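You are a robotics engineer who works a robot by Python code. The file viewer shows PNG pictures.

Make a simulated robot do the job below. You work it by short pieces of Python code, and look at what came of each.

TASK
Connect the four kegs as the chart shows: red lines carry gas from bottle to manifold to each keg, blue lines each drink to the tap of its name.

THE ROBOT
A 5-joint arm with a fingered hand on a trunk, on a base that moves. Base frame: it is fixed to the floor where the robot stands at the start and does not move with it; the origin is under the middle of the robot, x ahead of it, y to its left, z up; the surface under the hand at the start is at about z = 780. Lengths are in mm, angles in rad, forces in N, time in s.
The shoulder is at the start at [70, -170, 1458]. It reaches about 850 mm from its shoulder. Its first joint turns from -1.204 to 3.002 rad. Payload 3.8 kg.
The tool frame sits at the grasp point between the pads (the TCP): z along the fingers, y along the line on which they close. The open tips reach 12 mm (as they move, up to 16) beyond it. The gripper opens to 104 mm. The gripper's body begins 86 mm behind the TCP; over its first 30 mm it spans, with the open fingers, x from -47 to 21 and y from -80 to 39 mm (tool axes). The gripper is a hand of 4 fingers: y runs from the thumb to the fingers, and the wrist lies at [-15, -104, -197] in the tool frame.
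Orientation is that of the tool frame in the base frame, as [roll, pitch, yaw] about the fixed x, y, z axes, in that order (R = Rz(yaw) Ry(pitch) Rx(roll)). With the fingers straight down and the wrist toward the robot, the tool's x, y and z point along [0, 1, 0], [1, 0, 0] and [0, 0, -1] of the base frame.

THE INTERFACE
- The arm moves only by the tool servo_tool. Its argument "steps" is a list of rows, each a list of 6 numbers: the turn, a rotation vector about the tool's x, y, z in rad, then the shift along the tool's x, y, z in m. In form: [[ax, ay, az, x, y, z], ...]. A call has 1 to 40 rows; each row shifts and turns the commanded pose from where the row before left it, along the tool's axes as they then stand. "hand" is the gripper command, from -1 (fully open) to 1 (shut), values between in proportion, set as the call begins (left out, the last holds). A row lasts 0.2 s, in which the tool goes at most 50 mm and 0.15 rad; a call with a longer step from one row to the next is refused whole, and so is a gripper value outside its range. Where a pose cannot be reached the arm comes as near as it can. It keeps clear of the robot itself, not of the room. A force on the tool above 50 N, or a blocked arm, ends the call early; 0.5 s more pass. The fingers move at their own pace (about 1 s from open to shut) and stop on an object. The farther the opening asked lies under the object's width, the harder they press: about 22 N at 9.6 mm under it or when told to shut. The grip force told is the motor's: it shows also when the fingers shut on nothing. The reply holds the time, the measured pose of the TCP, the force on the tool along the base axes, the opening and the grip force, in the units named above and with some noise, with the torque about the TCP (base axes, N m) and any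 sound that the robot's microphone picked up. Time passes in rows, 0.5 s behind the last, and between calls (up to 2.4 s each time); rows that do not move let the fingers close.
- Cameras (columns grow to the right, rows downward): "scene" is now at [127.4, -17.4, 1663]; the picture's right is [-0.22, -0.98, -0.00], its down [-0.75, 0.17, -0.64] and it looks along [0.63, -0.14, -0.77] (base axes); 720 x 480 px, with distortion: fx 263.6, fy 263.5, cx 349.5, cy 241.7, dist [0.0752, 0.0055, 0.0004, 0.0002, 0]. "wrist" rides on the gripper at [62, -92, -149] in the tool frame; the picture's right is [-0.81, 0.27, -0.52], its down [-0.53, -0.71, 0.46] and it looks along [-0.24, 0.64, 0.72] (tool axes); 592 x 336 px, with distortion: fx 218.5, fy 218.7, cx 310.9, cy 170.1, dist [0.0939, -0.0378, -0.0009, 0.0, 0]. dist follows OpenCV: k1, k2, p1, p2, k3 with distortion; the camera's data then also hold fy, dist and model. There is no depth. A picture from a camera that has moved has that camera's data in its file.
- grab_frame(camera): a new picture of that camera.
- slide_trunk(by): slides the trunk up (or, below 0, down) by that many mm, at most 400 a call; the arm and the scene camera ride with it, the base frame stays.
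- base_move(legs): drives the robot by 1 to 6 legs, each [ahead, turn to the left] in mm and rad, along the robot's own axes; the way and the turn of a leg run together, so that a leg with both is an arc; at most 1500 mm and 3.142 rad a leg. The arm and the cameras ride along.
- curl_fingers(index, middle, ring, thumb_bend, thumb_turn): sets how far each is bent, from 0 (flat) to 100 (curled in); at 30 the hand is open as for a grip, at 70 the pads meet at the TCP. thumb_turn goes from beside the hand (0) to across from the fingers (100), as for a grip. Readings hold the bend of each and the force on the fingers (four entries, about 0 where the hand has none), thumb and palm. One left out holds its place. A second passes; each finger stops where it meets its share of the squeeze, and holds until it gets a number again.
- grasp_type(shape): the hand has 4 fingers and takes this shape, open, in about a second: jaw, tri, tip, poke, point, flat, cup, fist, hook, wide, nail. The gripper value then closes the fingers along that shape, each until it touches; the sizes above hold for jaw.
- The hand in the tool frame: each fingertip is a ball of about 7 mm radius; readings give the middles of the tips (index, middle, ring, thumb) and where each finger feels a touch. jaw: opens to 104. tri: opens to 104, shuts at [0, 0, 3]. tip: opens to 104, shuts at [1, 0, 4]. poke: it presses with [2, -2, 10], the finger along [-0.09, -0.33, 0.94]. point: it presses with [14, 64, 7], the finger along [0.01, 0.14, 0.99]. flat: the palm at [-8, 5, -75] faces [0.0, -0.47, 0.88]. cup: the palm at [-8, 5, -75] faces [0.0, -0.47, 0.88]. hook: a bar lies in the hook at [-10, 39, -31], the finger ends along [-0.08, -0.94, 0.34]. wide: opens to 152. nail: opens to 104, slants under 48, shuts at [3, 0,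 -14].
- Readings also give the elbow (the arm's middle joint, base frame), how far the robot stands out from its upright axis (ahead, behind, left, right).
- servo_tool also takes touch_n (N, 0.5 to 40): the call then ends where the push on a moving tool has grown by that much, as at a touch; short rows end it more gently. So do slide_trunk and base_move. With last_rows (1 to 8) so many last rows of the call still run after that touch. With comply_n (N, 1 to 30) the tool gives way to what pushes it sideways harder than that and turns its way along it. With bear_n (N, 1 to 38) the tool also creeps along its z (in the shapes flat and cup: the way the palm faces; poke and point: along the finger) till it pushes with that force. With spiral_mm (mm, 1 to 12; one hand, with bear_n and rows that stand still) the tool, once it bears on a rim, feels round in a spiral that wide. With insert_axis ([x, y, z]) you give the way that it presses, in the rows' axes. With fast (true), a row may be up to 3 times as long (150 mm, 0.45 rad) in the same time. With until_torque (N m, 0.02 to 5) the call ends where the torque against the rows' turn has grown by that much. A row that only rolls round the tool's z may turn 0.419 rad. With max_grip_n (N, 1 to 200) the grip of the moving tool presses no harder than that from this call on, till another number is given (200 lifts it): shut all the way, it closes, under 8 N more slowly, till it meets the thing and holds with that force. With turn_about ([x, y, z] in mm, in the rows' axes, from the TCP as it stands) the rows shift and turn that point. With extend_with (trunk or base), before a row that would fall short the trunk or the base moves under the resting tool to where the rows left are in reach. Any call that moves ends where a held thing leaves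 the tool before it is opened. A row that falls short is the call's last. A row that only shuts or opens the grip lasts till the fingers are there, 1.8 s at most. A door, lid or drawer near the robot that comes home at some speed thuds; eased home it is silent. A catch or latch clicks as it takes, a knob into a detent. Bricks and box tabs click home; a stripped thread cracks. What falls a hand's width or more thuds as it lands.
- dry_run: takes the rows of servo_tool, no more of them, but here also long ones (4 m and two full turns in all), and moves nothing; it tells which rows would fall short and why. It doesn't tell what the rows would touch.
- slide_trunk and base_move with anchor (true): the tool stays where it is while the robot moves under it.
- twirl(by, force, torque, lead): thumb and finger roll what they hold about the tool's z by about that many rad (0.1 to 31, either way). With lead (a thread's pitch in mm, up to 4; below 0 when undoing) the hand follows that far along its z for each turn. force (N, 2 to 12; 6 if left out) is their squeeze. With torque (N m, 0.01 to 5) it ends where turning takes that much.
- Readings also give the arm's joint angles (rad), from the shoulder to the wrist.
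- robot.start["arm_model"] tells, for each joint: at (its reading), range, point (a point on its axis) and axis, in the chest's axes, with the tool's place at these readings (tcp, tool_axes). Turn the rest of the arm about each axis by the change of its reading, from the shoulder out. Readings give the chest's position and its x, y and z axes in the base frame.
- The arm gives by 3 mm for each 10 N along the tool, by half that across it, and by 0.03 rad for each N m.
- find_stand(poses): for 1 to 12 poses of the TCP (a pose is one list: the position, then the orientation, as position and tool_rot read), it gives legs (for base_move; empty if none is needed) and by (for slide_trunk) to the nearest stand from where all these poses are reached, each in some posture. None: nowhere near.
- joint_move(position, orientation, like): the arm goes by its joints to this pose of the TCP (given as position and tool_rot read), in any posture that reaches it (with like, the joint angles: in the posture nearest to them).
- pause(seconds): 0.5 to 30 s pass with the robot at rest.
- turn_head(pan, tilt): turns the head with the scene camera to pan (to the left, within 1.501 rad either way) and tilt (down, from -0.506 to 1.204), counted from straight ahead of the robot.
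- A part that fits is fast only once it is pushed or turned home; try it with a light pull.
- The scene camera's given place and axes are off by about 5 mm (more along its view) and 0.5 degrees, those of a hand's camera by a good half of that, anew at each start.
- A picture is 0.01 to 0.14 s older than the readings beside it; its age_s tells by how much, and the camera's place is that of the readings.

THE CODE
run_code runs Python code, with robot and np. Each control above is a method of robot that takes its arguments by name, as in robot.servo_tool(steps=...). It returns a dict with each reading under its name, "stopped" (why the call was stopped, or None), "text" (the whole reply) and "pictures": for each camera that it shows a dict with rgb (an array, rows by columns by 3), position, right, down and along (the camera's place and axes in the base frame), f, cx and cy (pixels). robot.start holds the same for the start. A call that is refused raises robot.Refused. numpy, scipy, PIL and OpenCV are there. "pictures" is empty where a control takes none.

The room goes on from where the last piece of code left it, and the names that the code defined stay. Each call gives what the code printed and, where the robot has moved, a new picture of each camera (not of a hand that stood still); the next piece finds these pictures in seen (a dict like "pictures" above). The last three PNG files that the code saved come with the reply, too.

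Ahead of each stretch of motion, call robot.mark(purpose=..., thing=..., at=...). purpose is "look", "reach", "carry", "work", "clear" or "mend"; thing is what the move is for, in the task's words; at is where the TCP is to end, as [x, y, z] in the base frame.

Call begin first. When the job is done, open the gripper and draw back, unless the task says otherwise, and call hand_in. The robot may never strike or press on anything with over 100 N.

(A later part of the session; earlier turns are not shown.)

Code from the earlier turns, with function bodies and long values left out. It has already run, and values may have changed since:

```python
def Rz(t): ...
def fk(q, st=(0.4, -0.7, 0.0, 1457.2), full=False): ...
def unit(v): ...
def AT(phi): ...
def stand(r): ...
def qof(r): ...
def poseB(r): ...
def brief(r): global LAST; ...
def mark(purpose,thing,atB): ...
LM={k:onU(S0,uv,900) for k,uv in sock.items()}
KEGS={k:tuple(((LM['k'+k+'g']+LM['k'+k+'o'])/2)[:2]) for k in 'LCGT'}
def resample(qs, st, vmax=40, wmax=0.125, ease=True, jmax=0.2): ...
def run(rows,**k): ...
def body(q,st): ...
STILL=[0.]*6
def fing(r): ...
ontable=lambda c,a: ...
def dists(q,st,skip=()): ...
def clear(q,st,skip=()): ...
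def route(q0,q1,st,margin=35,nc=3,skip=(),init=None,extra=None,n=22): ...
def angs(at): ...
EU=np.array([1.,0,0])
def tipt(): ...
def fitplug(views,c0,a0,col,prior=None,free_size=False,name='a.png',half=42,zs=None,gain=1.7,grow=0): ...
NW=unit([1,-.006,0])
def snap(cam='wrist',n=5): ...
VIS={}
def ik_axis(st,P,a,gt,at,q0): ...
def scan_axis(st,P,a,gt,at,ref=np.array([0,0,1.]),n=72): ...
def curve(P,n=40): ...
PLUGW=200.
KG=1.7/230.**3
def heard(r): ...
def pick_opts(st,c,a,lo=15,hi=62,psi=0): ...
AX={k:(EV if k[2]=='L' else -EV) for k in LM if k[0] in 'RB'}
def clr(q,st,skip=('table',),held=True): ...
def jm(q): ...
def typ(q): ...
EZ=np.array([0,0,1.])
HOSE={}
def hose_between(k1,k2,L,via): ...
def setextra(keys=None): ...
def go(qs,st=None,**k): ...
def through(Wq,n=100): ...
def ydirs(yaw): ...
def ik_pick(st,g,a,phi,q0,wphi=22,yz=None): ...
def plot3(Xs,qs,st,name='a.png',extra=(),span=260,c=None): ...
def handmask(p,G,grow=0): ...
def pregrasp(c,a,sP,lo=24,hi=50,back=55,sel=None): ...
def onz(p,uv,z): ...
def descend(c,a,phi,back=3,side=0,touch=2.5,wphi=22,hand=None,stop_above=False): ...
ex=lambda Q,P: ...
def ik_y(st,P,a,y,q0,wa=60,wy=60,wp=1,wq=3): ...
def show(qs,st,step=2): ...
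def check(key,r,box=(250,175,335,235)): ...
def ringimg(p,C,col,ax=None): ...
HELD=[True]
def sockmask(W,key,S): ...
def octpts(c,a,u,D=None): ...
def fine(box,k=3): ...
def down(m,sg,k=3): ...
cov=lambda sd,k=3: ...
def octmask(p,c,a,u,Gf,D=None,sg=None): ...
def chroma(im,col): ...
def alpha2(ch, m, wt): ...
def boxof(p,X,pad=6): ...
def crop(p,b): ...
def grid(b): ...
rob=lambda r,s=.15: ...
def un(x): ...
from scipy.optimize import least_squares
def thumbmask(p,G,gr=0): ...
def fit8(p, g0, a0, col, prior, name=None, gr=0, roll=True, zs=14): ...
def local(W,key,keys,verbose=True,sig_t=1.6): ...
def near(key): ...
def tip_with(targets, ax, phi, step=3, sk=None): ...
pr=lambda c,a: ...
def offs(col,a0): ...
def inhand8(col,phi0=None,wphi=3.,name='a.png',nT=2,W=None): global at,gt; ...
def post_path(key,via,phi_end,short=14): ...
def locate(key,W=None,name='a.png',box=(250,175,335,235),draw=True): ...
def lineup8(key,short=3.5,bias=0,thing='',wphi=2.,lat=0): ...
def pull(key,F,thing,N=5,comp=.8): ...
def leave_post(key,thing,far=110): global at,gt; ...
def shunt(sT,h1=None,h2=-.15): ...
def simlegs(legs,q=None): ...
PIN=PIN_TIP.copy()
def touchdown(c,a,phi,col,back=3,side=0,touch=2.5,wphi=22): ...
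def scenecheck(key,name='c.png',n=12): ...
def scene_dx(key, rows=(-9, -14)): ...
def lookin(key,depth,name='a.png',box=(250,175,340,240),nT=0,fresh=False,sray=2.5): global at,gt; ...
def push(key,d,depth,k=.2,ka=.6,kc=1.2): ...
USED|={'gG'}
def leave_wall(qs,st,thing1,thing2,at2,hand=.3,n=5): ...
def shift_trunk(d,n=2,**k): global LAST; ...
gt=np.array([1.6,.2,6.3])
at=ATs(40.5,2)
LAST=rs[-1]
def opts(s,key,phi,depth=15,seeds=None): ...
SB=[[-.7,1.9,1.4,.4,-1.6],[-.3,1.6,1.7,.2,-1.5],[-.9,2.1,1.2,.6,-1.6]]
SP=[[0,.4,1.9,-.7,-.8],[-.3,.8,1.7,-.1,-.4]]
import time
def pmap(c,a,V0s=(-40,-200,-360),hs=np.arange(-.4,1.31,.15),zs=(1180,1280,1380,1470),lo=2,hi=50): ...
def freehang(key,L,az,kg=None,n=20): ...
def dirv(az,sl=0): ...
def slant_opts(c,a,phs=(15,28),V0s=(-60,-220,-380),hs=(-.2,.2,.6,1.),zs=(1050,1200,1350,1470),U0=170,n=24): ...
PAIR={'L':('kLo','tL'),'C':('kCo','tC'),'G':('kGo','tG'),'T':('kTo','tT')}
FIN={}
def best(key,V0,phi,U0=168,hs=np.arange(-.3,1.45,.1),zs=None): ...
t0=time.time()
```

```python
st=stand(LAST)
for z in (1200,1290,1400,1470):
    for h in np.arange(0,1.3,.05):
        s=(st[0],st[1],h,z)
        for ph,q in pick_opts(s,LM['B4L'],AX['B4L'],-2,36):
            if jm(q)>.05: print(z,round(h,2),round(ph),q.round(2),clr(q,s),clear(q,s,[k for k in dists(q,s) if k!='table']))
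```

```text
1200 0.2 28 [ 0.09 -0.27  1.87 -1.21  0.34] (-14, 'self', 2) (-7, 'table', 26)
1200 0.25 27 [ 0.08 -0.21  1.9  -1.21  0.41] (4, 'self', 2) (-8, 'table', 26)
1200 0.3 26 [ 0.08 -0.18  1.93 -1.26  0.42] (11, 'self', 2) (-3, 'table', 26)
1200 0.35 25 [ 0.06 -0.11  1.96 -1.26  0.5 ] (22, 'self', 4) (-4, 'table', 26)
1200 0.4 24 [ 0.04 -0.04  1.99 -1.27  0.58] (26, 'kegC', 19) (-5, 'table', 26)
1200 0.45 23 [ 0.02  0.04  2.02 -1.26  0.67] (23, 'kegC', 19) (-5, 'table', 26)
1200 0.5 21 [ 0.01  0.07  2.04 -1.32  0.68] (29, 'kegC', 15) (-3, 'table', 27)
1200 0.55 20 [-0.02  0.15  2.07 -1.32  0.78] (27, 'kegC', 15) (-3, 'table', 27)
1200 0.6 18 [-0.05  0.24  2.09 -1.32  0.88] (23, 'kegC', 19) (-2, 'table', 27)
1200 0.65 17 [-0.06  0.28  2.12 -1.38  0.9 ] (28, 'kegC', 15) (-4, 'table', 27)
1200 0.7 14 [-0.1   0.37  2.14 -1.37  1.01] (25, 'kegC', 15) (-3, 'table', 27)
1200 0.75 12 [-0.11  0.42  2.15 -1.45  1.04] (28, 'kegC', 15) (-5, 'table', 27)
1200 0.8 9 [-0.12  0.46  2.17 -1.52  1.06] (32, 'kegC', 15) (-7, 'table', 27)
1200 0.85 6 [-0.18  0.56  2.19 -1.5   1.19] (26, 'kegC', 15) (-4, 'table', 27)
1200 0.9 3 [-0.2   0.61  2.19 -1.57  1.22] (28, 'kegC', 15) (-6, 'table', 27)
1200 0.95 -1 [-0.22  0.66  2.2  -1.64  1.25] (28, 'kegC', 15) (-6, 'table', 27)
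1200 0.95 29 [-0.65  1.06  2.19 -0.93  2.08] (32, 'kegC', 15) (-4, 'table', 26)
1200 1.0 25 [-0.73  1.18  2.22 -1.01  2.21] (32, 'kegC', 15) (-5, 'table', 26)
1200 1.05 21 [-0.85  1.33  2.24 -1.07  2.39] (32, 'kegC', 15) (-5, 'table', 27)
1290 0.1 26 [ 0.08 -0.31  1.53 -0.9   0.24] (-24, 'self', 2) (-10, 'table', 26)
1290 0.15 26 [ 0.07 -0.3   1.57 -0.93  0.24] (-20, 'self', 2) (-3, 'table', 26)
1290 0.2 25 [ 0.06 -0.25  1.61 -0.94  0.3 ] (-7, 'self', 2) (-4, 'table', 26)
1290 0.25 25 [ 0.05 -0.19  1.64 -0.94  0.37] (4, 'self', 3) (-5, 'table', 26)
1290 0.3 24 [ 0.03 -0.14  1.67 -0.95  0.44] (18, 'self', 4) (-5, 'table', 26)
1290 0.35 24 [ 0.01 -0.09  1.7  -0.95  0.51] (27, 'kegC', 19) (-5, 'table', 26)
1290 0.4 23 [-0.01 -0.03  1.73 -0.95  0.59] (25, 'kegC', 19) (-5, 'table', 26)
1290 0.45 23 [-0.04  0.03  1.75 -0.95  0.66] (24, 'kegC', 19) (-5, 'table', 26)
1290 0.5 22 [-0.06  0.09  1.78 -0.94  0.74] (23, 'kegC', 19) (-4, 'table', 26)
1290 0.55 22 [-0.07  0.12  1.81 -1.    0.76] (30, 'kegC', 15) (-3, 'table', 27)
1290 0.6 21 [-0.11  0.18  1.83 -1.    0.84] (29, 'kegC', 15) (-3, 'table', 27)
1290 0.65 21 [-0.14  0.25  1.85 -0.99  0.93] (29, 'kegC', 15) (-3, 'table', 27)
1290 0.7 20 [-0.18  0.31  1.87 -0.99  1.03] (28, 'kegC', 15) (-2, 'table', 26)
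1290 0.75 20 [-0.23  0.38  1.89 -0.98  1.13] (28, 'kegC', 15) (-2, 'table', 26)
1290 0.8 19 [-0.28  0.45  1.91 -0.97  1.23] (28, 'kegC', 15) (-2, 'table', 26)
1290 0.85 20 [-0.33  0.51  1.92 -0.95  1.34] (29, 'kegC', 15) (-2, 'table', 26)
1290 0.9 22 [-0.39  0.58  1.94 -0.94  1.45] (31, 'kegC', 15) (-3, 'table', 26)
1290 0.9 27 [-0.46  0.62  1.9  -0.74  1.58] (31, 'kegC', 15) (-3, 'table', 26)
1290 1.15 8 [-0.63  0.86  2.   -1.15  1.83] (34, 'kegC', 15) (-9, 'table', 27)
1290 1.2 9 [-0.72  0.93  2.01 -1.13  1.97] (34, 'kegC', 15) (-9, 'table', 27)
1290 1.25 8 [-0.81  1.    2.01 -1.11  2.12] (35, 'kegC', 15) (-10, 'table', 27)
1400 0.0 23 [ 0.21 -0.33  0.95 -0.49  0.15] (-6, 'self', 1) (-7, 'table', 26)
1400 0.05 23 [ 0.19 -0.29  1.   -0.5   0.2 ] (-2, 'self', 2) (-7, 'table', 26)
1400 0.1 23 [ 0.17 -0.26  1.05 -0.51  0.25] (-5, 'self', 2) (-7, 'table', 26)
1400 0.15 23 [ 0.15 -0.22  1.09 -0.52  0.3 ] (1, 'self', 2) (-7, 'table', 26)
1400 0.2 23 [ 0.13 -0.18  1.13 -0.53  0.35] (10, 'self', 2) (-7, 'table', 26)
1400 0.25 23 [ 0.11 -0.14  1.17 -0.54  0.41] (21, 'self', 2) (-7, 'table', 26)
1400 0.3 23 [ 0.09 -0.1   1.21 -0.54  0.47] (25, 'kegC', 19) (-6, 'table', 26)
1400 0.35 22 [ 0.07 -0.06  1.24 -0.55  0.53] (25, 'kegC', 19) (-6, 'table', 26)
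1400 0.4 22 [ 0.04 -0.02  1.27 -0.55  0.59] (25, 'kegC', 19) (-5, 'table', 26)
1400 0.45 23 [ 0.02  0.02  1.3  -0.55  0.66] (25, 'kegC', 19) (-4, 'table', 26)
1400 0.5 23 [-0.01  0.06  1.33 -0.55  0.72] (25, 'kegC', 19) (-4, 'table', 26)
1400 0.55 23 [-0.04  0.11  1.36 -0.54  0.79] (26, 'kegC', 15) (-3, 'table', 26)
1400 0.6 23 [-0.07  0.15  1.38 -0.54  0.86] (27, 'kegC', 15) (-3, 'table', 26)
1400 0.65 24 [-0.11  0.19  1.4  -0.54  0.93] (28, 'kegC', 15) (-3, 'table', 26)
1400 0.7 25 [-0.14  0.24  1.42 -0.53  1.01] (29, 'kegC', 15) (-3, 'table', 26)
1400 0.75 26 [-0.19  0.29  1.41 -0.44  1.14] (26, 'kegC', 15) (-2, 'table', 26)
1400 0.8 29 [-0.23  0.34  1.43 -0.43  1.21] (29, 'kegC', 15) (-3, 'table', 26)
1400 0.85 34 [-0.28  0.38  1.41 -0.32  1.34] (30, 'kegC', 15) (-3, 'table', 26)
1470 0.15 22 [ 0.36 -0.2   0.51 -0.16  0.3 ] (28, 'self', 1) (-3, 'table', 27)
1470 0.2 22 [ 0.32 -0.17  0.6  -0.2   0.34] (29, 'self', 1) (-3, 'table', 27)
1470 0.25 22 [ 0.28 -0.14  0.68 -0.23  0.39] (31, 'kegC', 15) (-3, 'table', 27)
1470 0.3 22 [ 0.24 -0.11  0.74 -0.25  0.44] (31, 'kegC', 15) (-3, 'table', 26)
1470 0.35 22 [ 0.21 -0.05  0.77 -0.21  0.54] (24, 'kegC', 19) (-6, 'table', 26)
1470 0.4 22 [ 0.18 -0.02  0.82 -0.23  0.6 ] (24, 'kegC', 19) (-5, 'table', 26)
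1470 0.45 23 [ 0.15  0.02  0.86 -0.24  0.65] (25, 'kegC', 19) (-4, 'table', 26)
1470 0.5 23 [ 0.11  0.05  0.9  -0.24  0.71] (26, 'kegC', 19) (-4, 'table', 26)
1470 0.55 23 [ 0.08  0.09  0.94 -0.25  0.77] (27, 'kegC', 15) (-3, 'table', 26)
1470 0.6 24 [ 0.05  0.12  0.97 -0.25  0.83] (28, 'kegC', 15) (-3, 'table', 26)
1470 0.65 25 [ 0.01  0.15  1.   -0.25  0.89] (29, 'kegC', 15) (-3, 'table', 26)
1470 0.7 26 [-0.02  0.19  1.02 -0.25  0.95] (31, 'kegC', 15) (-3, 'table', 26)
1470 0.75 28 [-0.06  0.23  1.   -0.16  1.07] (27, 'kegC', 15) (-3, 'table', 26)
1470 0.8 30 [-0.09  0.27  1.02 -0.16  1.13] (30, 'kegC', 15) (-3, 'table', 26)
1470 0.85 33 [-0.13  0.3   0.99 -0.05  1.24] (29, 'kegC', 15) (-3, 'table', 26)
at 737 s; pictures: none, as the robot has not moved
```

```python
st=stand(LAST)
for h in (.8,.85,.9,.95,1.0,1.05,1.1):
    print('h',h)
    for z in (1200,1225,1250,1275):
        s=(st[0],st[1],h,z);row=[]
        for ph in (10,14):
            q=ik_pick(s,LM['B4L']-AX['B4L']*3,AX['B4L'],ph,[-.25,.6,2.1,-1.3,1.3]);R=fk(q,s)[1];row+=[q.round(2),angs(R.T@AX['B4L']),R[2,1].round(3)]
        print('   ',z,*row)
    for z in (1330,1400,1470):
        s=(st[0],st[1],h,z);print('      tap',z,[(ph,q.round(2).tolist(),clr(q,s)[:2],fk(q,s)[1][:,1].round(2).tolist()) for ph in (14,24) for q in opts(s,'tC',ph,seeds=SB[:2])])
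```

```text
h 0.8
    1200 [-0.12  0.46  2.17 -1.53  1.05] phi 8.9 skew -0.0 0.0 [-0.12  0.46  2.17 -1.53  1.05] phi 9.1 skew -0.1 0.001
    1225 [-0.17  0.45  2.11 -1.4   1.09] phi 11.3 skew 0.0 -0.0 [-0.17  0.45  2.11 -1.4   1.09] phi 11.5 skew -0.1 0.0
    1250 [-0.21  0.45  2.04 -1.27  1.12] phi 13.9 skew 0.1 -0.001 [-0.21  0.45  2.04 -1.26  1.13] phi 14.1 skew 0.0 -0.0
    1275 [-0.24  0.44  1.97 -1.13  1.15] phi 16.5 skew 0.2 -0.001 [-0.24  0.44  1.97 -1.12  1.16] phi 16.8 skew 0.1 -0.001
      tap 1330 [(14, [-0.73, 2.42, 1.4, 0.53, -1.17], (7, 'tapbar'), [-0.0, -0.32, -0.95]), (24, [-0.68, 2.38, 1.57, 0.24, -1.07], (13, 'tapbar'), [-0.0, -0.22, -0.98])]
      tap 1400 [(14, [-0.88, 2.48, 1.37, 0.47, -1.17], (7, 'tapbar'), [-0.0, -0.43, -0.9]), (24, [-0.84, 2.45, 1.54, 0.18, -1.07], (13, 'tapbar'), [-0.0, -0.34, -0.94])]
      tap 1470 [(24, [-1.03, 2.54, 1.47, 0.14, -1.03], (13, 'tapbar'), [-0.0, -0.46, -0.89])]
h 0.85
    1200 [-0.14  0.52  2.18 -1.58  1.1 ] phi 5.9 skew -0.1 0.001 [-0.15  0.52  2.18 -1.58  1.11] phi 6.1 skew -0.1 0.001
    1225 [-0.2   0.51  2.12 -1.45  1.15] phi 8.8 skew -0.0 0.0 [-0.2   0.51  2.12 -1.44  1.16] phi 9.0 skew -0.1 0.001
    1250 [-0.25  0.51  2.06 -1.3   1.2 ] phi 12.0 skew 0.1 -0.0 [-0.25  0.51  2.06 -1.29  1.21] phi 12.3 skew -0.0 0.0
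    1275 [-0.29  0.5   1.98 -1.14  1.24] phi 15.4 skew 0.2 -0.002 [-0.29  0.5   1.98 -1.13  1.25] phi 15.9 skew 0.1 -0.001
      tap 1330 [(14, [-0.66, 2.25, 1.45, 0.48, -1.25], (7, 'tapbar'), [-0.0, -0.2, -0.98]), (24, [-0.61, 2.2, 1.62, 0.19, -1.16], (14, 'tapbar'), [-0.0, -0.09, -1.0])]
      tap 1400 [(14, [-0.83, 2.34, 1.42, 0.42, -1.24], (7, 'tapbar'), [-0.0, -0.35, -0.94]), (24, [-0.79, 2.3, 1.58, 0.14, -1.14], (13, 'tapbar'), [-0.0, -0.26, -0.96])]
      tap 1470 [(14, [-1.02, 2.44, 1.35, 0.38, -1.2], (7, 'tapbar'), [-0.0, -0.49, -0.87]), (24, [-0.99, 2.42, 1.5, 0.1, -1.09], (13, 'tapbar'), [-0.0, -0.42, -0.91])]
h 0.9
    1200 [-0.17  0.57  2.18 -1.64  1.14] phi 2.5 skew -0.1 0.001 [-0.17  0.57  2.19 -1.64  1.15] phi 2.6 skew -0.2 0.002
    1225 [-0.23  0.57  2.13 -1.5   1.2 ] phi 5.7 skew -0.1 0.001 [-0.23  0.57  2.13 -1.49  1.21] phi 5.9 skew -0.2 0.002
    1250 [-0.28  0.57  2.07 -1.34  1.27] phi 9.6 skew -0.0 0.0 [-0.29  0.57  2.07 -1.33  1.27] phi 10.0 skew -0.1 0.001
    1275 [-0.33  0.57  2.   -1.16  1.33] phi 14.1 skew 0.2 -0.002 [-0.34  0.57  2.   -1.15  1.35] phi 14.9 skew 0.0 -0.0
      tap 1330 [(14, [-0.57, 2.05, 1.49, 0.43, -1.35], (8, 'tapbar'), [-0.0, -0.05, -1.0]), (24, [-0.51, 1.97, 1.65, 0.16, -1.28], (15, 'tapbar'), [0.0, 0.07, -1.0])]
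      tap 1400 [(14, [-0.76, 2.17, 1.46, 0.38, -1.33], (7, 'tapbar'), [-0.0, -0.25, -0.97]), (24, [-0.72, 2.13, 1.61, 0.11, -1.24], (13, 'tapbar'), [-0.0, -0.16, -0.99])]
      tap 1470 [(14, [-0.97, 2.31, 1.39, 0.35, -1.27], (7, 'tapbar'), [-0.0, -0.43, -0.9]), (24, [-0.94, 2.29, 1.54, 0.07, -1.16], (13, 'tapbar'), [-0.0, -0.36, -0.93])]
h 0.95
    1200 [-0.18  0.61  2.19 -1.71  1.17] phi -1.5 skew -0.2 0.002 [-0.18  0.61  2.19 -1.7   1.18] phi -1.3 skew -0.2 0.003
    1225 [-0.25  0.61  2.14 -1.56  1.24] phi 2.0 skew -0.1 0.002 [-0.25  0.62  2.14 -1.56  1.25] phi 2.3 skew -0.2 0.003
    1250 [-0.31  0.62  2.08 -1.39  1.32] phi 6.5 skew -0.1 0.001 [-0.32  0.62  2.08 -1.38  1.33] phi 6.9 skew -0.2 0.002
    1275 [-0.38  0.63  2.01 -1.19  1.41] phi 12.4 skew 0.1 -0.002 [-0.39  0.64  2.01 -1.16  1.44] phi 13.8 skew -0.0 0.0
      tap 1330 [(14, [-0.44, 1.78, 1.5, 0.42, -1.49], (11, 'tapbar'), [0.0, 0.17, -0.99]), (24, [-0.31, 1.57, 1.63, 0.19, -1.49], (0, 'tapbar'), [0.0, 0.36, -0.93])]
      tap 1400 [(14, [-0.68, 1.98, 1.48, 0.36, -1.43], (8, 'tapbar'), [-0.0, -0.11, -0.99]), (24, [-0.62, 1.9, 1.62, 0.11, -1.36], (14, 'tapbar'), [-0.0, -0.02, -1.0])]
      tap 1470 [(14, [-0.92, 2.16, 1.42, 0.32, -1.34], (7, 'tapbar'), [-0.0, -0.36, -0.93]), (24, [-0.89, 2.13, 1.56, 0.05, -1.25], (13, 'tapbar'), [-0.0, -0.29, -0.96])]
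h 1.0
    1200 [-0.2   0.65  2.18 -1.77  1.19] phi -5.8 skew -0.2 0.003 [-0.2   0.65  2.18 -1.77  1.19] phi -5.7 skew -0.2 0.003
    1225 [-0.26  0.65  2.14 -1.63  1.27] phi -2.2 skew -0.2 0.003 [-0.26  0.65  2.14 -1.63  1.27] phi -2.0 skew -0.2 0.003
    1250 [-0.33  0.66  2.09 -1.46  1.35] phi 2.6 skew -0.1 0.002 [-0.34  0.66  2.09 -1.45  1.36] phi 3.0 skew -0.2 0.004
    1275 [-0.42  0.68  2.03 -1.23  1.49] phi 10.0 skew 0.0 -0.0 [-0.47  0.72  2.03 -1.12  1.59] phi 14.6 skew -0.1 0.001
      tap 1330 []
      tap 1400 [(14, [-0.54, 1.71, 1.47, 0.39, -1.58], (9, 'tapbar'), [0.0, 0.09, -1.0]), (24, [-0.36, 1.43, 1.56, 0.22, -1.64], (2, 'tapbar'), [0.0, 0.34, -0.94])]
      tap 1470 [(14, [-0.84, 1.99, 1.43, 0.31, -1.44], (7, 'tapbar'), [-0.0, -0.26, -0.97]), (24, [-0.8, 1.94, 1.57, 0.05, -1.36], (13, 'tapbar'), [-0.0, -0.19, -0.98])]
h 1.05
    1200 [-0.21  0.69  2.17 -1.84  1.2 ] phi -10.5 skew -0.1 0.003 [-0.21  0.69  2.17 -1.84  1.2 ] phi -10.4 skew -0.2 0.004
    1225 [-0.27  0.68  2.13 -1.71  1.28] phi -6.9 skew -0.1 0.003 [-0.27  0.69  2.13 -1.7   1.28] phi -6.7 skew -0.2 0.004
    1250 [-0.34  0.69  2.09 -1.54  1.37] phi -2.1 skew -0.1 0.003 [-0.35  0.69  2.09 -1.54  1.37] phi -1.8 skew -0.2 0.005
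    1275 [-0.53  0.79  2.04 -1.15  1.68] phi 12.9 skew -0.1 0.002 [-0.55  0.8   2.04 -1.11  1.72] phi 14.3 skew -0.0 0.0
      tap 1330 []
      tap 1400 []
      tap 1470 [(14, [-0.73, 1.78, 1.42, 0.33, -1.57], (8, 'tapbar'), [-0.0, -0.11, -0.99]), (24, [-0.64, 1.65, 1.55, 0.09, -1.55], (14, 'tapbar'), [-0.0, -0.0, -1.0])]
h 1.1
    1200 [-0.22  0.72  2.15 -1.91  1.2 ] phi -15.5 skew -0.1 0.004 [-0.22  0.72  2.15 -1.91  1.2 ] phi -15.4 skew -0.1 0.004
    1225 [-0.28  0.71  2.11 -1.78  1.28] phi -11.9 skew -0.1 0.004 [-0.28  0.71  2.12 -1.78  1.28] phi -11.8 skew -0.1 0.005
    1250 [-0.35  0.71  2.07 -1.63  1.36] phi -7.3 skew -0.1 0.004 [-0.35  0.71  2.08 -1.63  1.37] phi -7.1 skew -0.2 0.005
    1275 [-0.44  0.73  2.03 -1.42  1.51] phi 0.2 skew -0.2 0.006 [-0.62  0.88  2.04 -1.12  1.84] phi 13.1 skew 0.0 -0.0
      tap 1330 []
      tap 1400 [(14, [0.64, 0.68, 0.06, 1.72, -1.99], (-45, 'x2'), [0.01, 1.0, -0.09])]
      tap 1470 [(14, [-0.5, 1.41, 1.32, 0.47, -1.79], (11, 'tapbar'), [0.0, 0.2, -0.98])]
at 737 s; pictures: none, as the robot has not moved
```

```python
st=stand(LAST);sP=(st[0],st[1],.85,1250)
c,a=LM['B4L'],AX['B4L']
ph,qP,qpre=pregrasp(c,a,sP,2,24,back=60,sel=lambda o:abs(o[0]-12))
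q0=qof(LAST);P,R=poseB(LAST);p0=fk(q0,st)[0]+fk(q0,st)[1]@PIN;away=unit(-R[:,2]*[1,1,0]);print(R.round(2),p0.round())
gt0,at0=gt.copy(),at.copy();gt,at=PIN.copy(),AT(28)
HOSE['R3']=hose_between('gG','kGg',342,[np.array([800,-335,1100.]),np.array([745,-320,1150.]),np.array([790,-310,1100.])]) if 'R3' not in HOSE else HOSE['R3']
W1=ik_y(st,p0+away*12-EZ*1,R@at,R[:,1],q0,wa=40,wy=120);W2=ik_y(st,p0+away*40-EZ*4,R@at,R[:,1],W1,wa=30,wy=80);W3=ik_y(st,p0+away*100-EZ*15,R@at,R[:,1],W2,wa=15,wy=30)
pre=through([q0,W1,W2,W3],40);show(pre,st,6)
rt=route(W3,qpre,st,margin=40);qs=resample(through([q0,W1,W2,W3]+list(rt[20::20])+[qpre],200),st,vmax=34,wmax=.12,jmax=.15);print(len(qs));show(qs,st,2)
simlegs([[0,.85-st[2]]],qpre)
```

```text
phi 13 [-0.26  0.52  2.06 -1.26  1.23] pre [-0.19  0.54  2.24 -1.61  1.14] [ 679. -110.  850.] (43, 'kegC', 15)
[[-0.65  0.02  0.76]
 [-0.02  1.   -0.04]
 [-0.76 -0.04 -0.65]] [ 826. -311. 1011.]
[-0.56  1.71  1.95 -0.17  0.44] [ 826. -311. 1011.] [-0.22 -0.04 -0.98] [ 0.02  1.   -0.04] 35 (-18, 'x3', 13)
[-0.55  1.65  2.   -0.26  0.38] [ 817. -308. 1008.] [-0.18 -0.04 -0.98] [ 0.03  1.   -0.05] 34 (-19, 'x3', 13)
[-0.55  1.61  2.06 -0.36  0.32] [ 806. -306. 1005.] [-0.16 -0.06 -0.99] [ 0.06  1.   -0.07] 31 (-8, 'x3', 13)
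[-0.55  1.58  2.13 -0.47  0.28] [ 795. -305. 1004.] [-0.14 -0.08 -0.99] [ 0.1   0.99 -0.1 ] 28 (1, 'kegG', 27)
[-0.55  1.56  2.2  -0.58  0.26] [ 780. -303. 1004.] [-0.13 -0.09 -0.99] [ 0.13  0.98 -0.11] 25 (1, 'kegG', 27)
[-0.56  1.54  2.27 -0.69  0.24] [ 762. -303. 1001.] [-0.14 -0.11 -0.98] [ 0.16  0.98 -0.13] 23 (13, 'kegG', 27)
[-0.59  1.52  2.35 -0.8   0.23] [ 739. -304.  997.] [-0.16 -0.13 -0.98] [ 0.19  0.97 -0.16] 22 (31, 'kegG', 27)
[-0.6   1.52  2.39 -0.85  0.23] [ 727. -305.  996.] [-0.17 -0.14 -0.97] [ 0.21  0.96 -0.17] 21 (39, 'kegG', 27)
25
[-0.56  1.71  1.95 -0.17  0.44] [ 826. -311. 1011.] [-0.22 -0.04 -0.98] [ 0.02  1.   -0.04] 35 (-18, 'x3', 13)
[-0.55  1.6   2.09 -0.4   0.31] [ 802. -306. 1005.] [-0.15 -0.07 -0.99] [ 0.07  0.99 -0.08] 30 (-4, 'x3', 13)
[-0.57  1.55  2.28 -0.68  0.24] [ 757. -299. 1002.] [-0.14 -0.12 -0.98] [ 0.15  0.98 -0.14] 23 (18, 'kegG', 27)
[-0.59  1.47  2.39 -0.89  0.27] [ 724. -310.  992.] [-0.2  -0.08 -0.98] [ 0.27  0.95 -0.13] 27 (39, 'kegG', 27)
[-0.55  1.36  2.39 -0.93  0.38] [ 719. -310.  984.] [-0.24  0.12 -0.96] [0.42 0.91 0.01] 33 (43, 'kegG', 27)
[-0.52  1.24  2.39 -0.99  0.48] [ 713. -312.  975.] [-0.25  0.3  -0.92] [0.56 0.82 0.12] 31 (44, 'kegG', 25)
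[-0.48  1.13  2.39 -1.06  0.58] [ 708. -313.  964.] [-0.22  0.48 -0.85] [0.7  0.69 0.2 ] 28 (42, 'kegG', 25)
[-0.44  1.01  2.38 -1.14  0.68] [ 701. -312.  952.] [-0.17  0.62 -0.76] [0.82 0.52 0.25] 27 (42, 'kegG', 25)
[-0.4   0.9   2.37 -1.23  0.78] [ 695. -309.  939.] [-0.09  0.74 -0.66] [0.91 0.34 0.26] 26 (45, 'kegG', 25)
[-0.35  0.79  2.35 -1.33  0.88] [ 689. -305.  925.] [ 0.02  0.83 -0.56] [0.96 0.13 0.23] 25 (41, 'kegG', 19)
[-0.29  0.68  2.32 -1.43  0.98] [ 683. -299.  909.] [ 0.14  0.87 -0.47] [ 0.98 -0.07  0.16] 23 (40, 'kegG', 19)
[-0.22  0.59  2.28 -1.55  1.09] [ 679. -291.  893.] [ 0.27  0.88 -0.4 ] [ 0.96 -0.27  0.07] 22 (44, 'kegG', 18)
[-0.19  0.54  2.24 -1.61  1.14] [ 678. -287.  885.] [ 0.34  0.86 -0.38] [ 0.93 -0.36  0.01] 21 (44, 'kegG', 18)
[-0.19  0.54  2.24 -1.61  1.14] [ 678. -287.  885.] [ 0.34  0.86 -0.38] [ 0.93 -0.36  0.01] 21 (44, 'kegG', 18)
[0.   0.35] [ 170.15 -197.24    0.85 1288.3 ] (28, 'kegC', 18) [ 679. -110.  888.]
at 737 s; pictures: none, as the robot has not moved
```

```python
r=leave_wall(qs,st,'red line at GINGER keg GAS','blue line for CIDER',LM['B4L'],hand=.3,n=6);USED.add('kGg')
print(heard(r))
import linecache
ks=[k for k in linecache.cache if k.startswith('<') or 'code' in k or 'piece' in k];print(len(ks),ks[-3:],leave_post.__code__.co_filename)
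```

```text
t=740.2 stop=None P=[ 718.6 -306.6  994.9] F=[-0.7  0.3  0.3] T=[0.01 0.01 0.02] w=37.6 gf=0.1 q=[-0.585  1.461  2.395 -0.892  0.262] st=[ 167.413 -197.889    0.504 1288.5  ]
    ["joints allow a turn about the tool's z of: [0.0, 0.0]"]
t=744.3 stop=None P=[ 675.4 -284.5  888.3] F=[-0.7  0.1  0.7] T=[0.04 0.01 0.02] w=37.6 gf=0.1 q=[-0.185  0.538  2.244 -1.604  1.134] st=[ 167.413 -197.889    0.504 1288.5  ]
    ["joints allow a turn about the tool's z of: [0.0, 0.0]"]
[]
343 ['code340', 'code341', 'code342'] code285
at 744 s; pictures: scene, wrist
```

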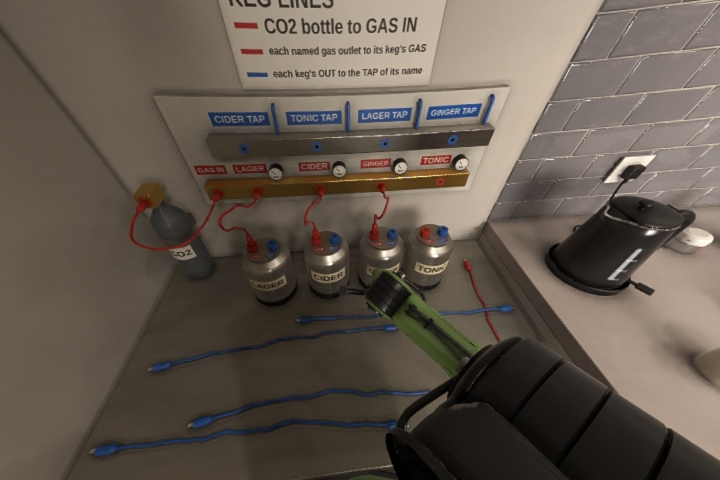

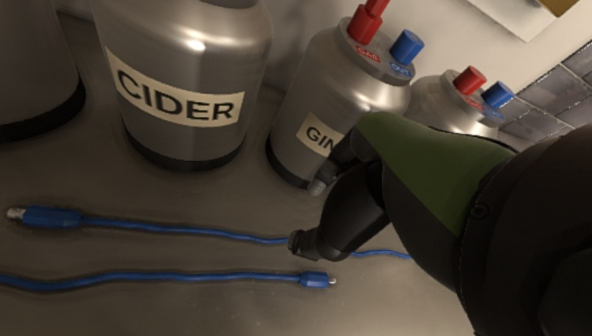

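```python
mark('reach','blue line for CIDER',LM['B4L'])
brief(robot.base_move(legs=[[0,float(.85-stand(LAST)[2])]]))
brief(robot.slide_trunk(by=float(1250-stand(LAST)[3])))
HELD[0]=False
W=snap();S=snap('scene',8)
for vs,nm in (([W],None),([S],None),([W,S],'a.png')):
    cc,aa=fitplug(vs,LM['B4L'],AX['B4L'],'b',ontable,half=36,name=nm,grow=0);print(cc.round(1),aa.round(3),round(fitplug.cost,1))
c,a=fitplug([W],LM['B4L'],AX['B4L'],'b',ontable,half=36,name=None,grow=0);W4=W
```

```text
t=746.3 stop=None P=[ 675.  -106.9  889.1] F=[-0.6  1.3  0.5] T=[ 0.01 -0.02 -0.01] w=37.6 gf=0.2 q=[-0.185  0.539  2.246 -1.606  1.133] st=[ 167.425 -197.989    0.853 1288.5  ]
t=747.3 stop=None P=[ 674.9 -106.5  850.3] F=[-0.2  0.2 -0.5] T=[ 0.02 -0.01  0.  ] w=37.6 gf=0.0 q=[-0.187  0.536  2.241 -1.597  1.133] st=[ 165.908 -196.368    0.853 1250.3  ]
[688.2 -95.1 788. ] [0.005 1.    0.001] 4.4
[688.2 -91.2 788. ] [-0.119  0.993 -0.   ] 7.9
[688.2 -95.  788. ] [0.003 1.    0.001] 13.6
at 747 s; pictures: scene, wrist, a.png
```

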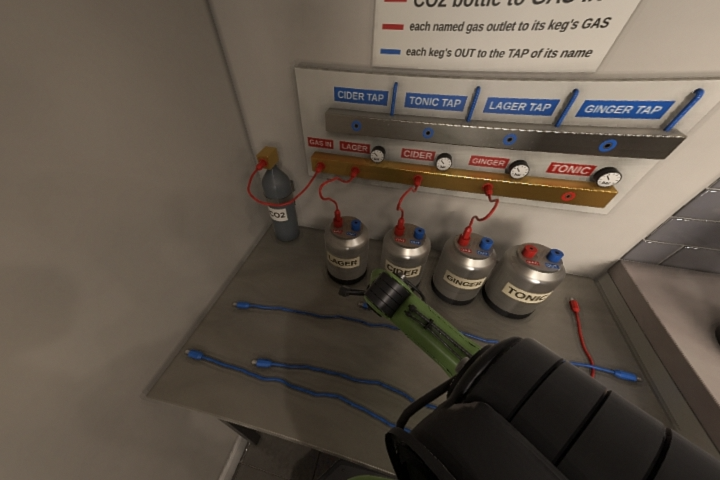

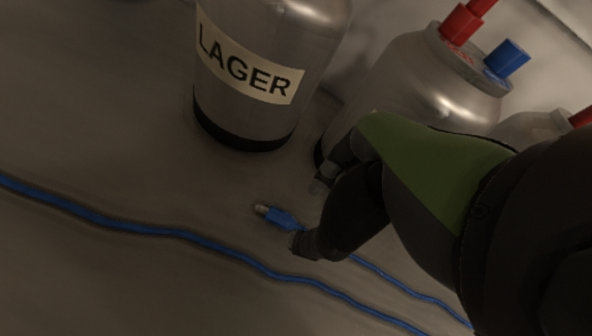

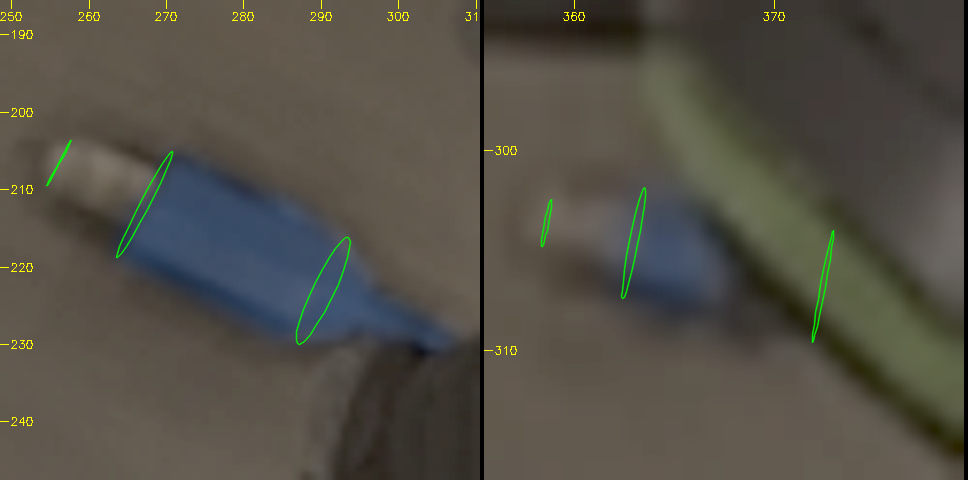

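```python
st=stand(LAST);a=unit([.005,1,0]);phi=12
pm,Rm=poseB(LAST);pf,Rf=fk(qof(LAST),st);off=(pf+Rf@PIN)-(pm+Rm@PIN)
q0=qof(LAST);qm=ik_pick(st,c-a*3+EZ*18+off,a,phi,q0);print(qm.round(2),angs(fk(qm,st)[1].T@a),clr(qm,st))
r=go(resample(through([q0,(q0+qm)/2,qm]),st,vmax=16,wmax=.08),hand=.35)
g_,a_=touchdown(c,a,phi,'b')
```

```text
[-0.2   0.51  2.09 -1.4   1.14] phi 9.0 skew -0.1 (35, 'kegC', 15)
t=748.8 stop=None P=[688.6 -98.9 809.2] F=[0.  0.5 0.9] T=[-0.01 -0.03  0.  ] w=34.3 gf=0.0 q=[-0.208  0.511  2.094 -1.4    1.143] st=[ 166.193 -196.231    0.853 1250.3  ]
    ["joints allow a turn about the tool's z of: [0.0, 0.0]"]
   plug now [688.4 -95.6 788. ] [ 0.018  1.    -0.   ] pinch-target [ 0.3  0.  18.4] phi 8.9 skew 0.8 2.3
   end [-0.25  0.51  2.04 -1.26  1.21] (35, 'kegC', 15)
t=751.0 stop=stopped in row 9: the force on the tool changed by as much as was asked; the commanded pose now lies on the row's line, as far along as the tool got P=[688.5 -98.5 793.4] F=[-0.6 -1.1  1.7] T=[0.   0.05 0.02] w=34.3 gf=0.0 q=[-0.239  0.506  2.049 -1.299  1.196] st=[ 166.02  -196.454    0.853 1250.3  ]
    ['touch: [-, -, -, [-5.6, -25.6, 11.5]]', "joints allow a turn about the tool's z of: [0.0, 0.0]", "stopped in row 9: the force on the tool changed by as much as was asked; the commanded pose now lies on the row's line, as far along as the tool got"]
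   pinch point [688.  -97.5 790.2] phi 11.9 skew -0.1 y [ 1.    -0.019 -0.002]
   tips [[-0.1, 24.2, 3.9], [-8.3, -4.3, -47.4], [-24.8, -7.0, -55.1], [-0.1, -23.3, 3.0]] forces [0.1, 0.1, 0.0, 0.1, 1.2, 0.0] bend [57.0, 93.0, 95.0, 56.0, 100.0]
   plug in tool [ 2.4 -0.6  5.3] phi 12.0 skew 0.9 offset 1.5 [None, None, None, array([ -5.6, -25.6,  11.5])]
at 751 s; pictures: scene, wrist, b.png, a.png
```

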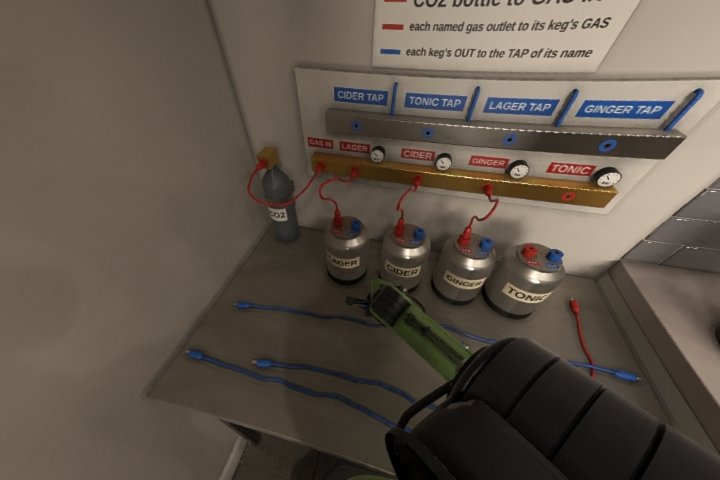

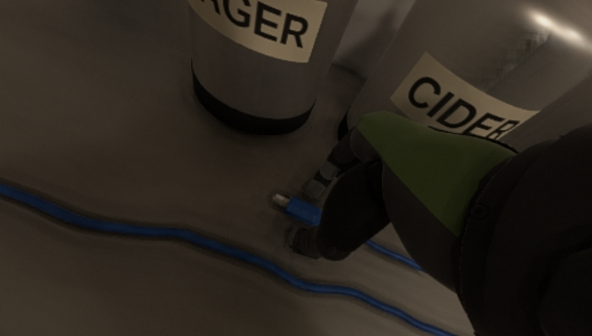

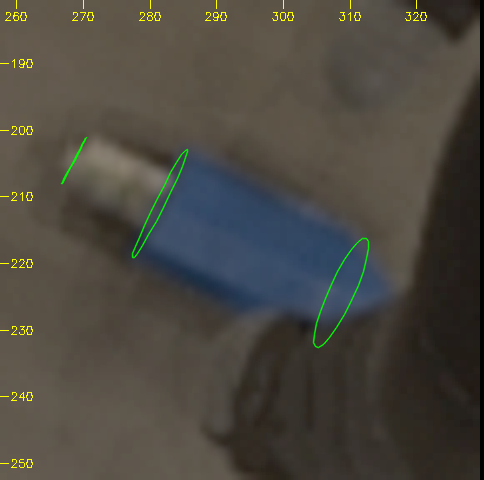

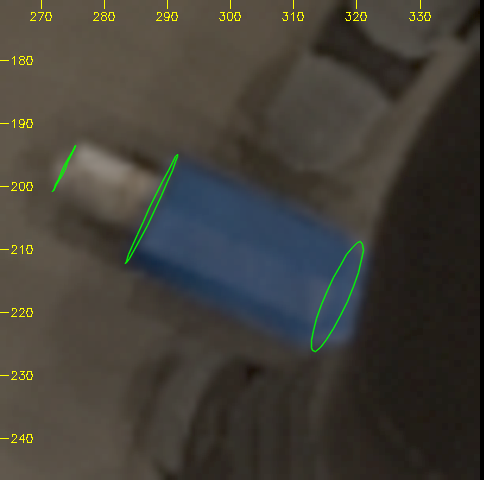

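```python
r=run([STILL]*4,hand=1);fing(r);HELD[0]=True
gt,at=g_.copy(),a_.copy();inhand8('b',12,3.);print(fit8.roll,VIS['T'])
```

```text
t=752.5 stop=None P=[688.4 -98.7 793.5] F=[ 0.4 -0.9 -1.1] T=[-0.03 -0.02 -0.01] w=11.6 gf=21.9 q=[-0.246  0.51   2.053 -1.288  1.204] st=[ 166.218 -196.429    0.853 1250.3  ]
    ['mean force: [-0.35, 0.0, 1.09]', 'touch: [[2.2, 5.8, 4.0], -, -, [1.1, -9.3, 2.9]]', "joints allow a turn about the tool's z of: [0.0, 0.0]"]
   tips [[2.4, 10.2, 4.1], [-8.5, -2.9, -50.0], [-25.2, -7.0, -57.7], [0.0, -14.4, 2.5]] forces [15.8, 0.0, 0.0, 0.1, 16.1, 0.0] bend [68.0, 94.0, 96.0, 64.0, 100.0]
   in hand [ 1.9 -1.5  6.7] phi 14.1 skew 0.6 offset 2.9 ym -1.5 cost 8.5 tip px [272.7 199.5] 20.8 [1.1, 10.3, 3.8] [0.5, -14.0, 3.0]
0.2262793960641292 [array([1.5, 5.6, 4.3]), None, None, array([ 1.1, -9. ,  3. ])]
at 754 s; pictures: scene, wrist, a.png
```

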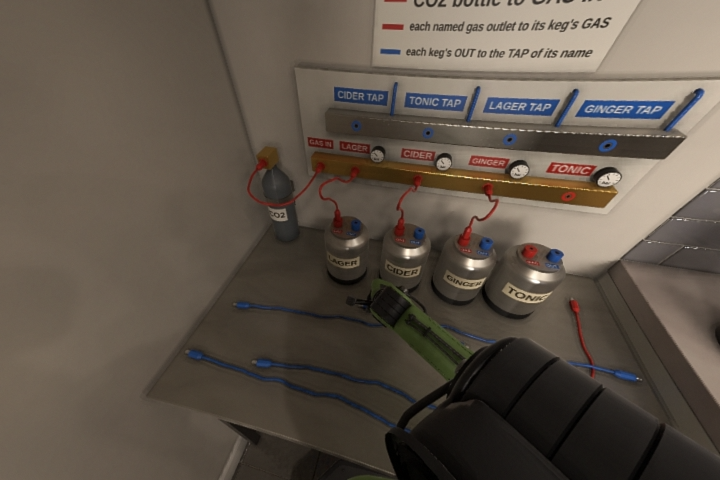

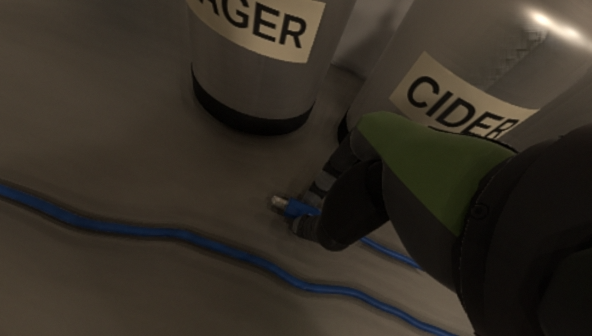

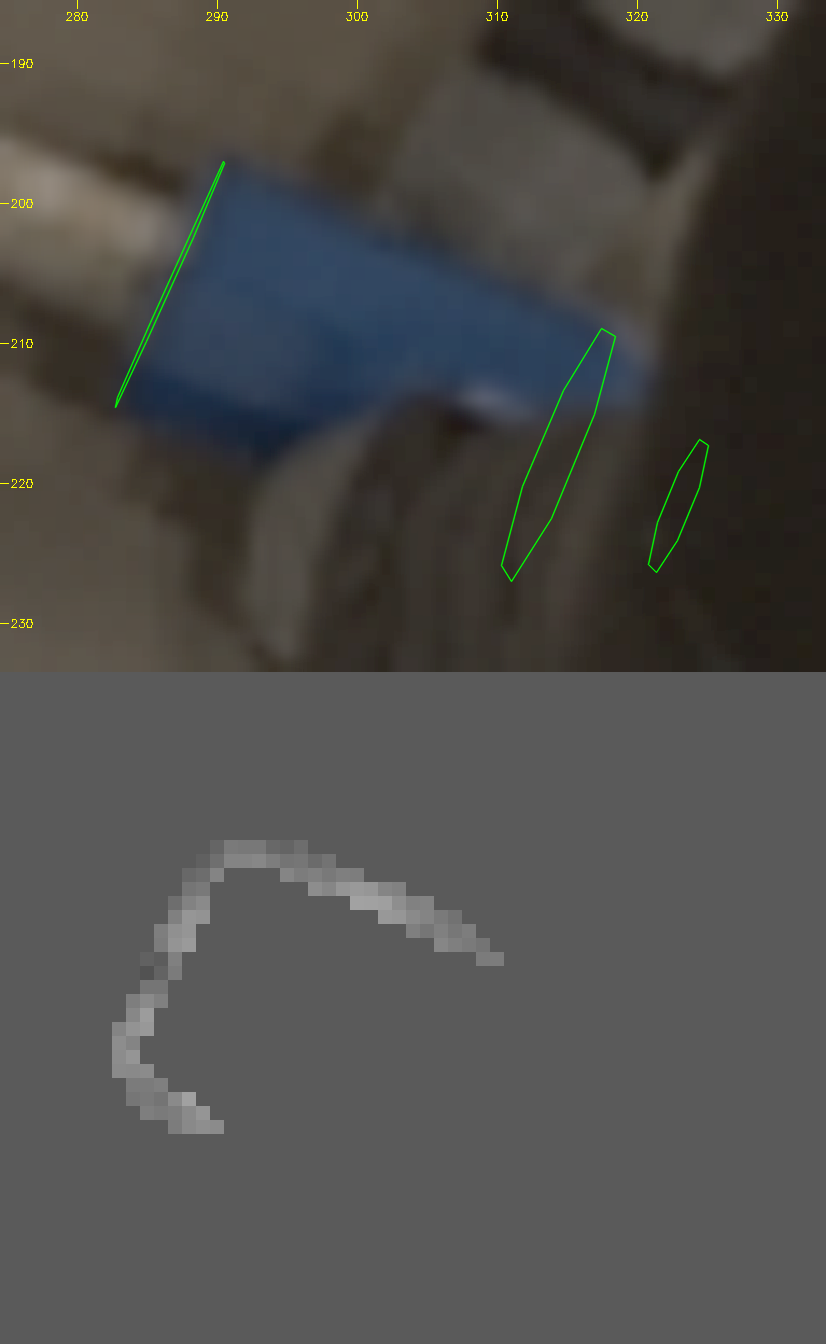

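```python
KC=np.array([KEGS[k] for k in 'LCGT'])
def kegd(X):
    r=np.linalg.norm(X[:,None,:2]-KC[None],axis=-1).min(1);return np.maximum(r-65,X[:,2]-965)
def drag1(A,dA,L,Xp,mu=.6,B=None):
    n=len(Xp)-1;l=L/n;wn=np.full(n,l);wn[-1]=l/2+PLUGW*.6;wn[-2]+=PLUGW*.4;on=np.clip((792-Xp[1:,2])/6,0,1);wf=wn*on
    if on.sum()>0:
        k=np.argmax(on>0);wf[k]+=wn[:k].sum()*.35
    st_=np.ones(n);st_[-1]=3
    def f(x):
        X=np.vstack([A,x.reshape(-1,3)]);e=np.diff(X,axis=0);ln=np.linalg.norm(e,axis=1);t=e/ln[:,None];T=np.vstack([dA,t]);w=st_.copy();w[0]=2
        D=X[1:,:2]-Xp[1:,:2];dn=np.sqrt((D**2).sum(1)+4)
        res=[(np.diff(T,axis=0)*np.sqrt(w/l/2)[:,None]).ravel(),(ln-l)*.3,np.sqrt(KG*wn*np.maximum(X[1:,2]-500,1)),np.maximum(0,785-X[1:,2])*.03,np.maximum(0,4-kegd(X[1:]))*.03,(D*np.sqrt(mu*KG*wf/dn)[:,None]).ravel()]
        if B is not None: res.append(np.maximum(0,3-(np.linalg.norm(X[2:,None]-B[0][None],axis=-1)-B[1]).min(1))*.03)
        return np.concatenate(res)
    X0=Xp+(A-Xp[0])*np.linspace(1,0,n+1)[:,None]**2
    o=least_squares(f,X0[1:].ravel(),method='lm',max_nfev=3500);X=np.vstack([A,o.x.reshape(-1,3)]);return X,np.cross(dA,unit(X[1]-X[0]))*2/l*2600
def dragsim(poses,X,L=600,pr=True):
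    out=[]
    for q,s in poses:
        p,R=fk(q,s);P,r=body(q,s);keep=[i for i in range(len(r)) if i not in(25,26,27)]
        X,M=drag1(p+R@(gt-at*19),-R@at,L,X,B=(P[keep],r[keep]));out.append(X);t=unit(X[-1]-X[-2])
        if pr: print((p+R@gt).round(),(R@at).round(2),'My',round(R[:,1]@M),'Mflat',round(np.cross(R[:,1],R@at)@M),'tail',X[-1].round(),'az',round(np.degrees(np.arctan2(t[1],t[0]))),'sl',round(np.degrees(np.arcsin(-t[2]))),'hand',round((np.linalg.norm(X[2:,None]-P[keep][None],axis=-1)-r[keep]).min()),clr(q,s)[:2])
    return out
def ik_n(st,P,a,y,q0,wa=40,wy=40): return ik_y(st,P,a,y,q0,wa=wa,wy=wy)
st=stand(LAST);q0=qof(LAST);key='tC';s2=(st[0],st[1],st[2],1340)
qg,e=ik_axis(s2,LM[key]-NW*14,NW,tipt(),at,[-.66,2.25,1.45,.48,-1.25]);print(qg,e,fk(qg,s2)[1].round(2))
q=q0;Wq=[q0]
for P_,a_,y_ in (((680,-92,815),(0,1,.15),(1,0,0)),((660,-80,880),(.05,1,.55),(1,0,-.15)),((645,-65,960),(.3,.8,.8),(.85,0,-.4)),((650,-50,1040),(.6,.5,.8),(.7,.2,-.6)),((690,-35,1110),(.85,.25,.5),(.45,0,-.85)),((745,-20,1150),(1,.1,.2),(.2,-.1,-1))):
    q=ik_y(st,P_,a_,y_,q,wa=35,wy=35);Wq.append(q)
qs=resample(through(Wq),st,vmax=32,wmax=.11,jmax=.13);show(qs,st,3)
t0=time.time();X0=curve([LM['B4L']-AX['B4L']*19,LM['B4R']+AX['B4R']*25],15);X0[:,2]=785
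Xs=dragsim([(q,st) for q in list(qs[2::3])+[qs[-1]]]+[(qs[-1],s2),(qg,s2)],X0);print(time.time()-t0)
plot3(Xs,[qg],s2,extra=[HOSE[k] for k in ('R2','R1','R3')],span=420,c=(700,-280,1000))
```

```text
[-0.588  2.13   1.605  0.34  -1.333] 3.3417990703240673e-13 [[ 0.97  0.01  0.25]
 [-0.25 -0.11  0.96]
 [ 0.04 -0.99 -0.1 ]]
[-0.25  0.51  2.05 -1.29  1.2 ] [686. -94. 784.] [ 0.03  1.   -0.03] [ 1.   -0.02  0.  ] 4 (-8, 'table', 27)
[-0.42  0.68  2.18 -1.06  1.52] [679. -92. 824.] [0.02 0.98 0.21] [ 1.   -0.02  0.07] 12 (35, 'table', 26)
[-0.57  0.9   2.22 -0.81  1.91] [667. -87. 856.] [0.   0.91 0.42] [1.   0.   0.01] 12 (50, 'kegC', 15)
[-0.64  1.12  2.27 -0.74  2.3 ] [660. -78. 890.] [0.09 0.84 0.54] [ 0.99 -0.02 -0.12] 12 (57, 'kegC', 15)
[-0.68  1.33  2.37 -0.81  2.69] [655. -64. 930.] [0.23 0.77 0.59] [ 0.97 -0.09 -0.24] 13 (67, 'kegC', 17)
[-0.6   1.37  2.43 -0.83  2.92] [655. -34. 982.] [0.34 0.64 0.69] [ 0.93 -0.11 -0.34] 11 (77, 'kegL', 18)
[-0.35  1.17  2.43 -0.87  2.92] [ 690.    0. 1062.] [0.37 0.37 0.85] [ 0.93 -0.13 -0.34] 8 (49, 'x1', 27)
[-0.09  0.97  2.43 -1.1   2.92] [ 739.    2. 1128.] [0.45 0.08 0.89] [ 0.87 -0.28 -0.4 ] 4 (13, 'x1', 27)
[ 0.16  0.74  2.43 -1.42  2.92] [ 768.   -4. 1166.] [ 0.56 -0.19  0.81] [ 0.73 -0.37 -0.58] 1 (15, 'x1', 26)
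[ 0.36  0.54  2.43 -1.8   2.92] [ 768.   -7. 1157.] [ 0.7  -0.36  0.62] [ 0.48 -0.42 -0.77] 3 (15, 'x1', 26)
[ 0.41  0.48  2.43 -1.93  2.92] [ 760.   -8. 1145.] [ 0.75 -0.38  0.54] [ 0.38 -0.43 -0.82] 4 (16, 'x1', 26)
[680. -92. 812.] [0.02 0.99 0.12] My -14 Mflat 3 tail [ 679. -712.  807.] az -90 sl 1 hand 56 (42, 'kegC')
[672. -89. 845.] [0.   0.93 0.36] My -1 Mflat 0 tail [ 671. -700.  785.] az -90 sl 0 hand 59 (47, 'kegC')
[660. -81. 877.] [0.05 0.86 0.51] My -5 Mflat 3 tail [ 671. -682.  785.] az -90 sl 0 hand 57 (56, 'kegC')
[657. -69. 917.] [0.18 0.8  0.57] My -4 Mflat 6 tail [ 672. -657.  785.] az -88 sl 0 hand 56 (63, 'kegC')
[650. -52. 958.] [0.33 0.71 0.62] My -4 Mflat 10 tail [ 670. -620.  785.] az -84 sl 0 hand 54 (80, 'kegL')
[ 672.   -6. 1036.] [0.36 0.46 0.81] My -8 Mflat 8 tail [ 659. -528.  785.] az -85 sl 0 hand 53 (76, 'x2')
[ 725.    3. 1109.] [0.42 0.18 0.89] My -10 Mflat 10 tail [ 654. -461.  785.] az -91 sl 5 hand 52 (39, 'x2')
[ 761.   -2. 1158.] [ 0.52 -0.11  0.85] My -11 Mflat 14 tail [ 654. -401.  785.] az -94 sl 10 hand 50 (36, 'x2')
[ 772.   -7. 1165.] [ 0.65 -0.32  0.69] My -10 Mflat 21 tail [ 654. -371.  785.] az -92 sl 12 hand 47 (45, 'x2')
[ 760.   -8. 1145.] [ 0.75 -0.38  0.54] My -8 Mflat 26 tail [ 654. -370.  785.] az -87 sl 9 hand 47 (43, 'x1')
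[ 760.   -8. 1145.] [ 0.75 -0.38  0.54] My -7 Mflat 25 tail [ 653. -368.  785.] az -87 sl 9 hand 47 (43, 'x1')
[ 760.   -8. 1235.] [ 0.75 -0.38  0.54] My -5 Mflat 26 tail [ 647. -302.  785.] az -89 sl 29 hand 48 (56, 'x1')
[ 879.    3. 1203.] [ 1.   -0.01 -0.  ] My -8 Mflat 30 tail [ 647. -301.  785.] az -101 sl 38 hand 46 (36, 'tapbar')
44.84736156463623
at 754 s; pictures: a.png
```

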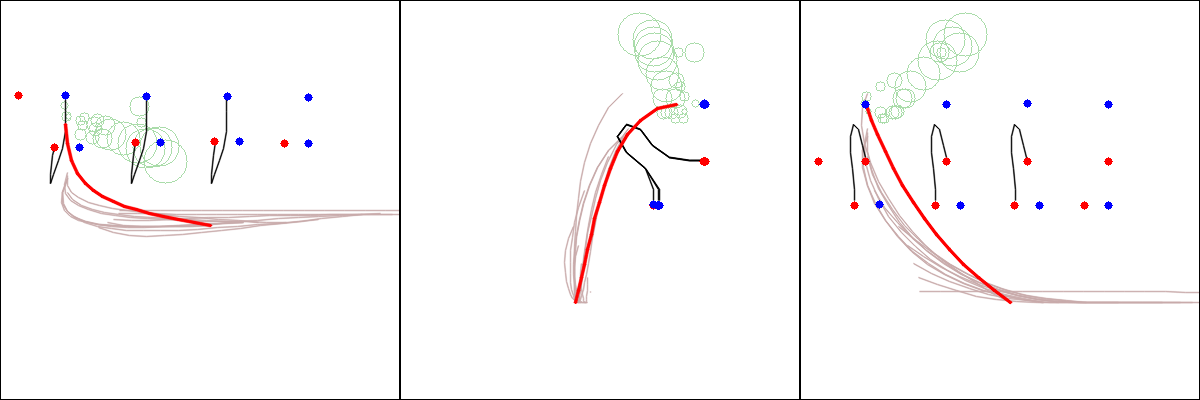

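```python
for tip,az,sl in (((647,-301),-101,38),((600,-280),-110,35),((600,-280),-110,20),((560,-230),-130,35),((620,-400),-110,35),((620,-400),-110,50)):
    a=dirv(az,sl);c=np.array([*tip,783.])-a*27
    o=slant_opts(c,a,phs=(12,22,32),V0s=(-197,),hs=(.1,.3,.5,.7,.9,1.1),zs=(1150,1260,1360,1470),U0=167)
    print(tip,az,sl,len(o));o.sort(key=lambda x:abs(x[4][2]))
    for x in o[:3]: print('     ',x[0],x[1][2:],x[2].round(2),x[3],x[4].round(2))
```

```text
(647, -301) -101 38 0
(600, -280) -110 35 1
      12 (0.5, 1150) [-1.01  2.26  1.86  0.77  0.04] (31, 'kegG', 25) [-0.95  0.31  0.05]
(600, -280) -110 20 1
      32 (0.1, 1360) [ 0.48 -0.15  0.93 -1.91 -2.44] (22, 'table', 20) [-0.91  0.39 -0.16]
(560, -230) -130 35 0
(620, -400) -110 35 0
(620, -400) -110 50 25
      12 (0.3, 1150) [-1.01  2.11  1.67  0.96 -0.31] (36, 'table', 18) [-0.92  0.39 -0.04]
      12 (1.1, 1470) [-0.81  0.56  0.94  0.57 -0.96] (16, 'table', 18) [-0.49  0.75 -0.45]
      22 (1.1, 1470) [-0.87  0.59  1.14  0.28 -0.8 ] (18, 'table', 18) [-0.43  0.76 -0.48]
at 754 s; pictures: none, as the robot has not moved
```

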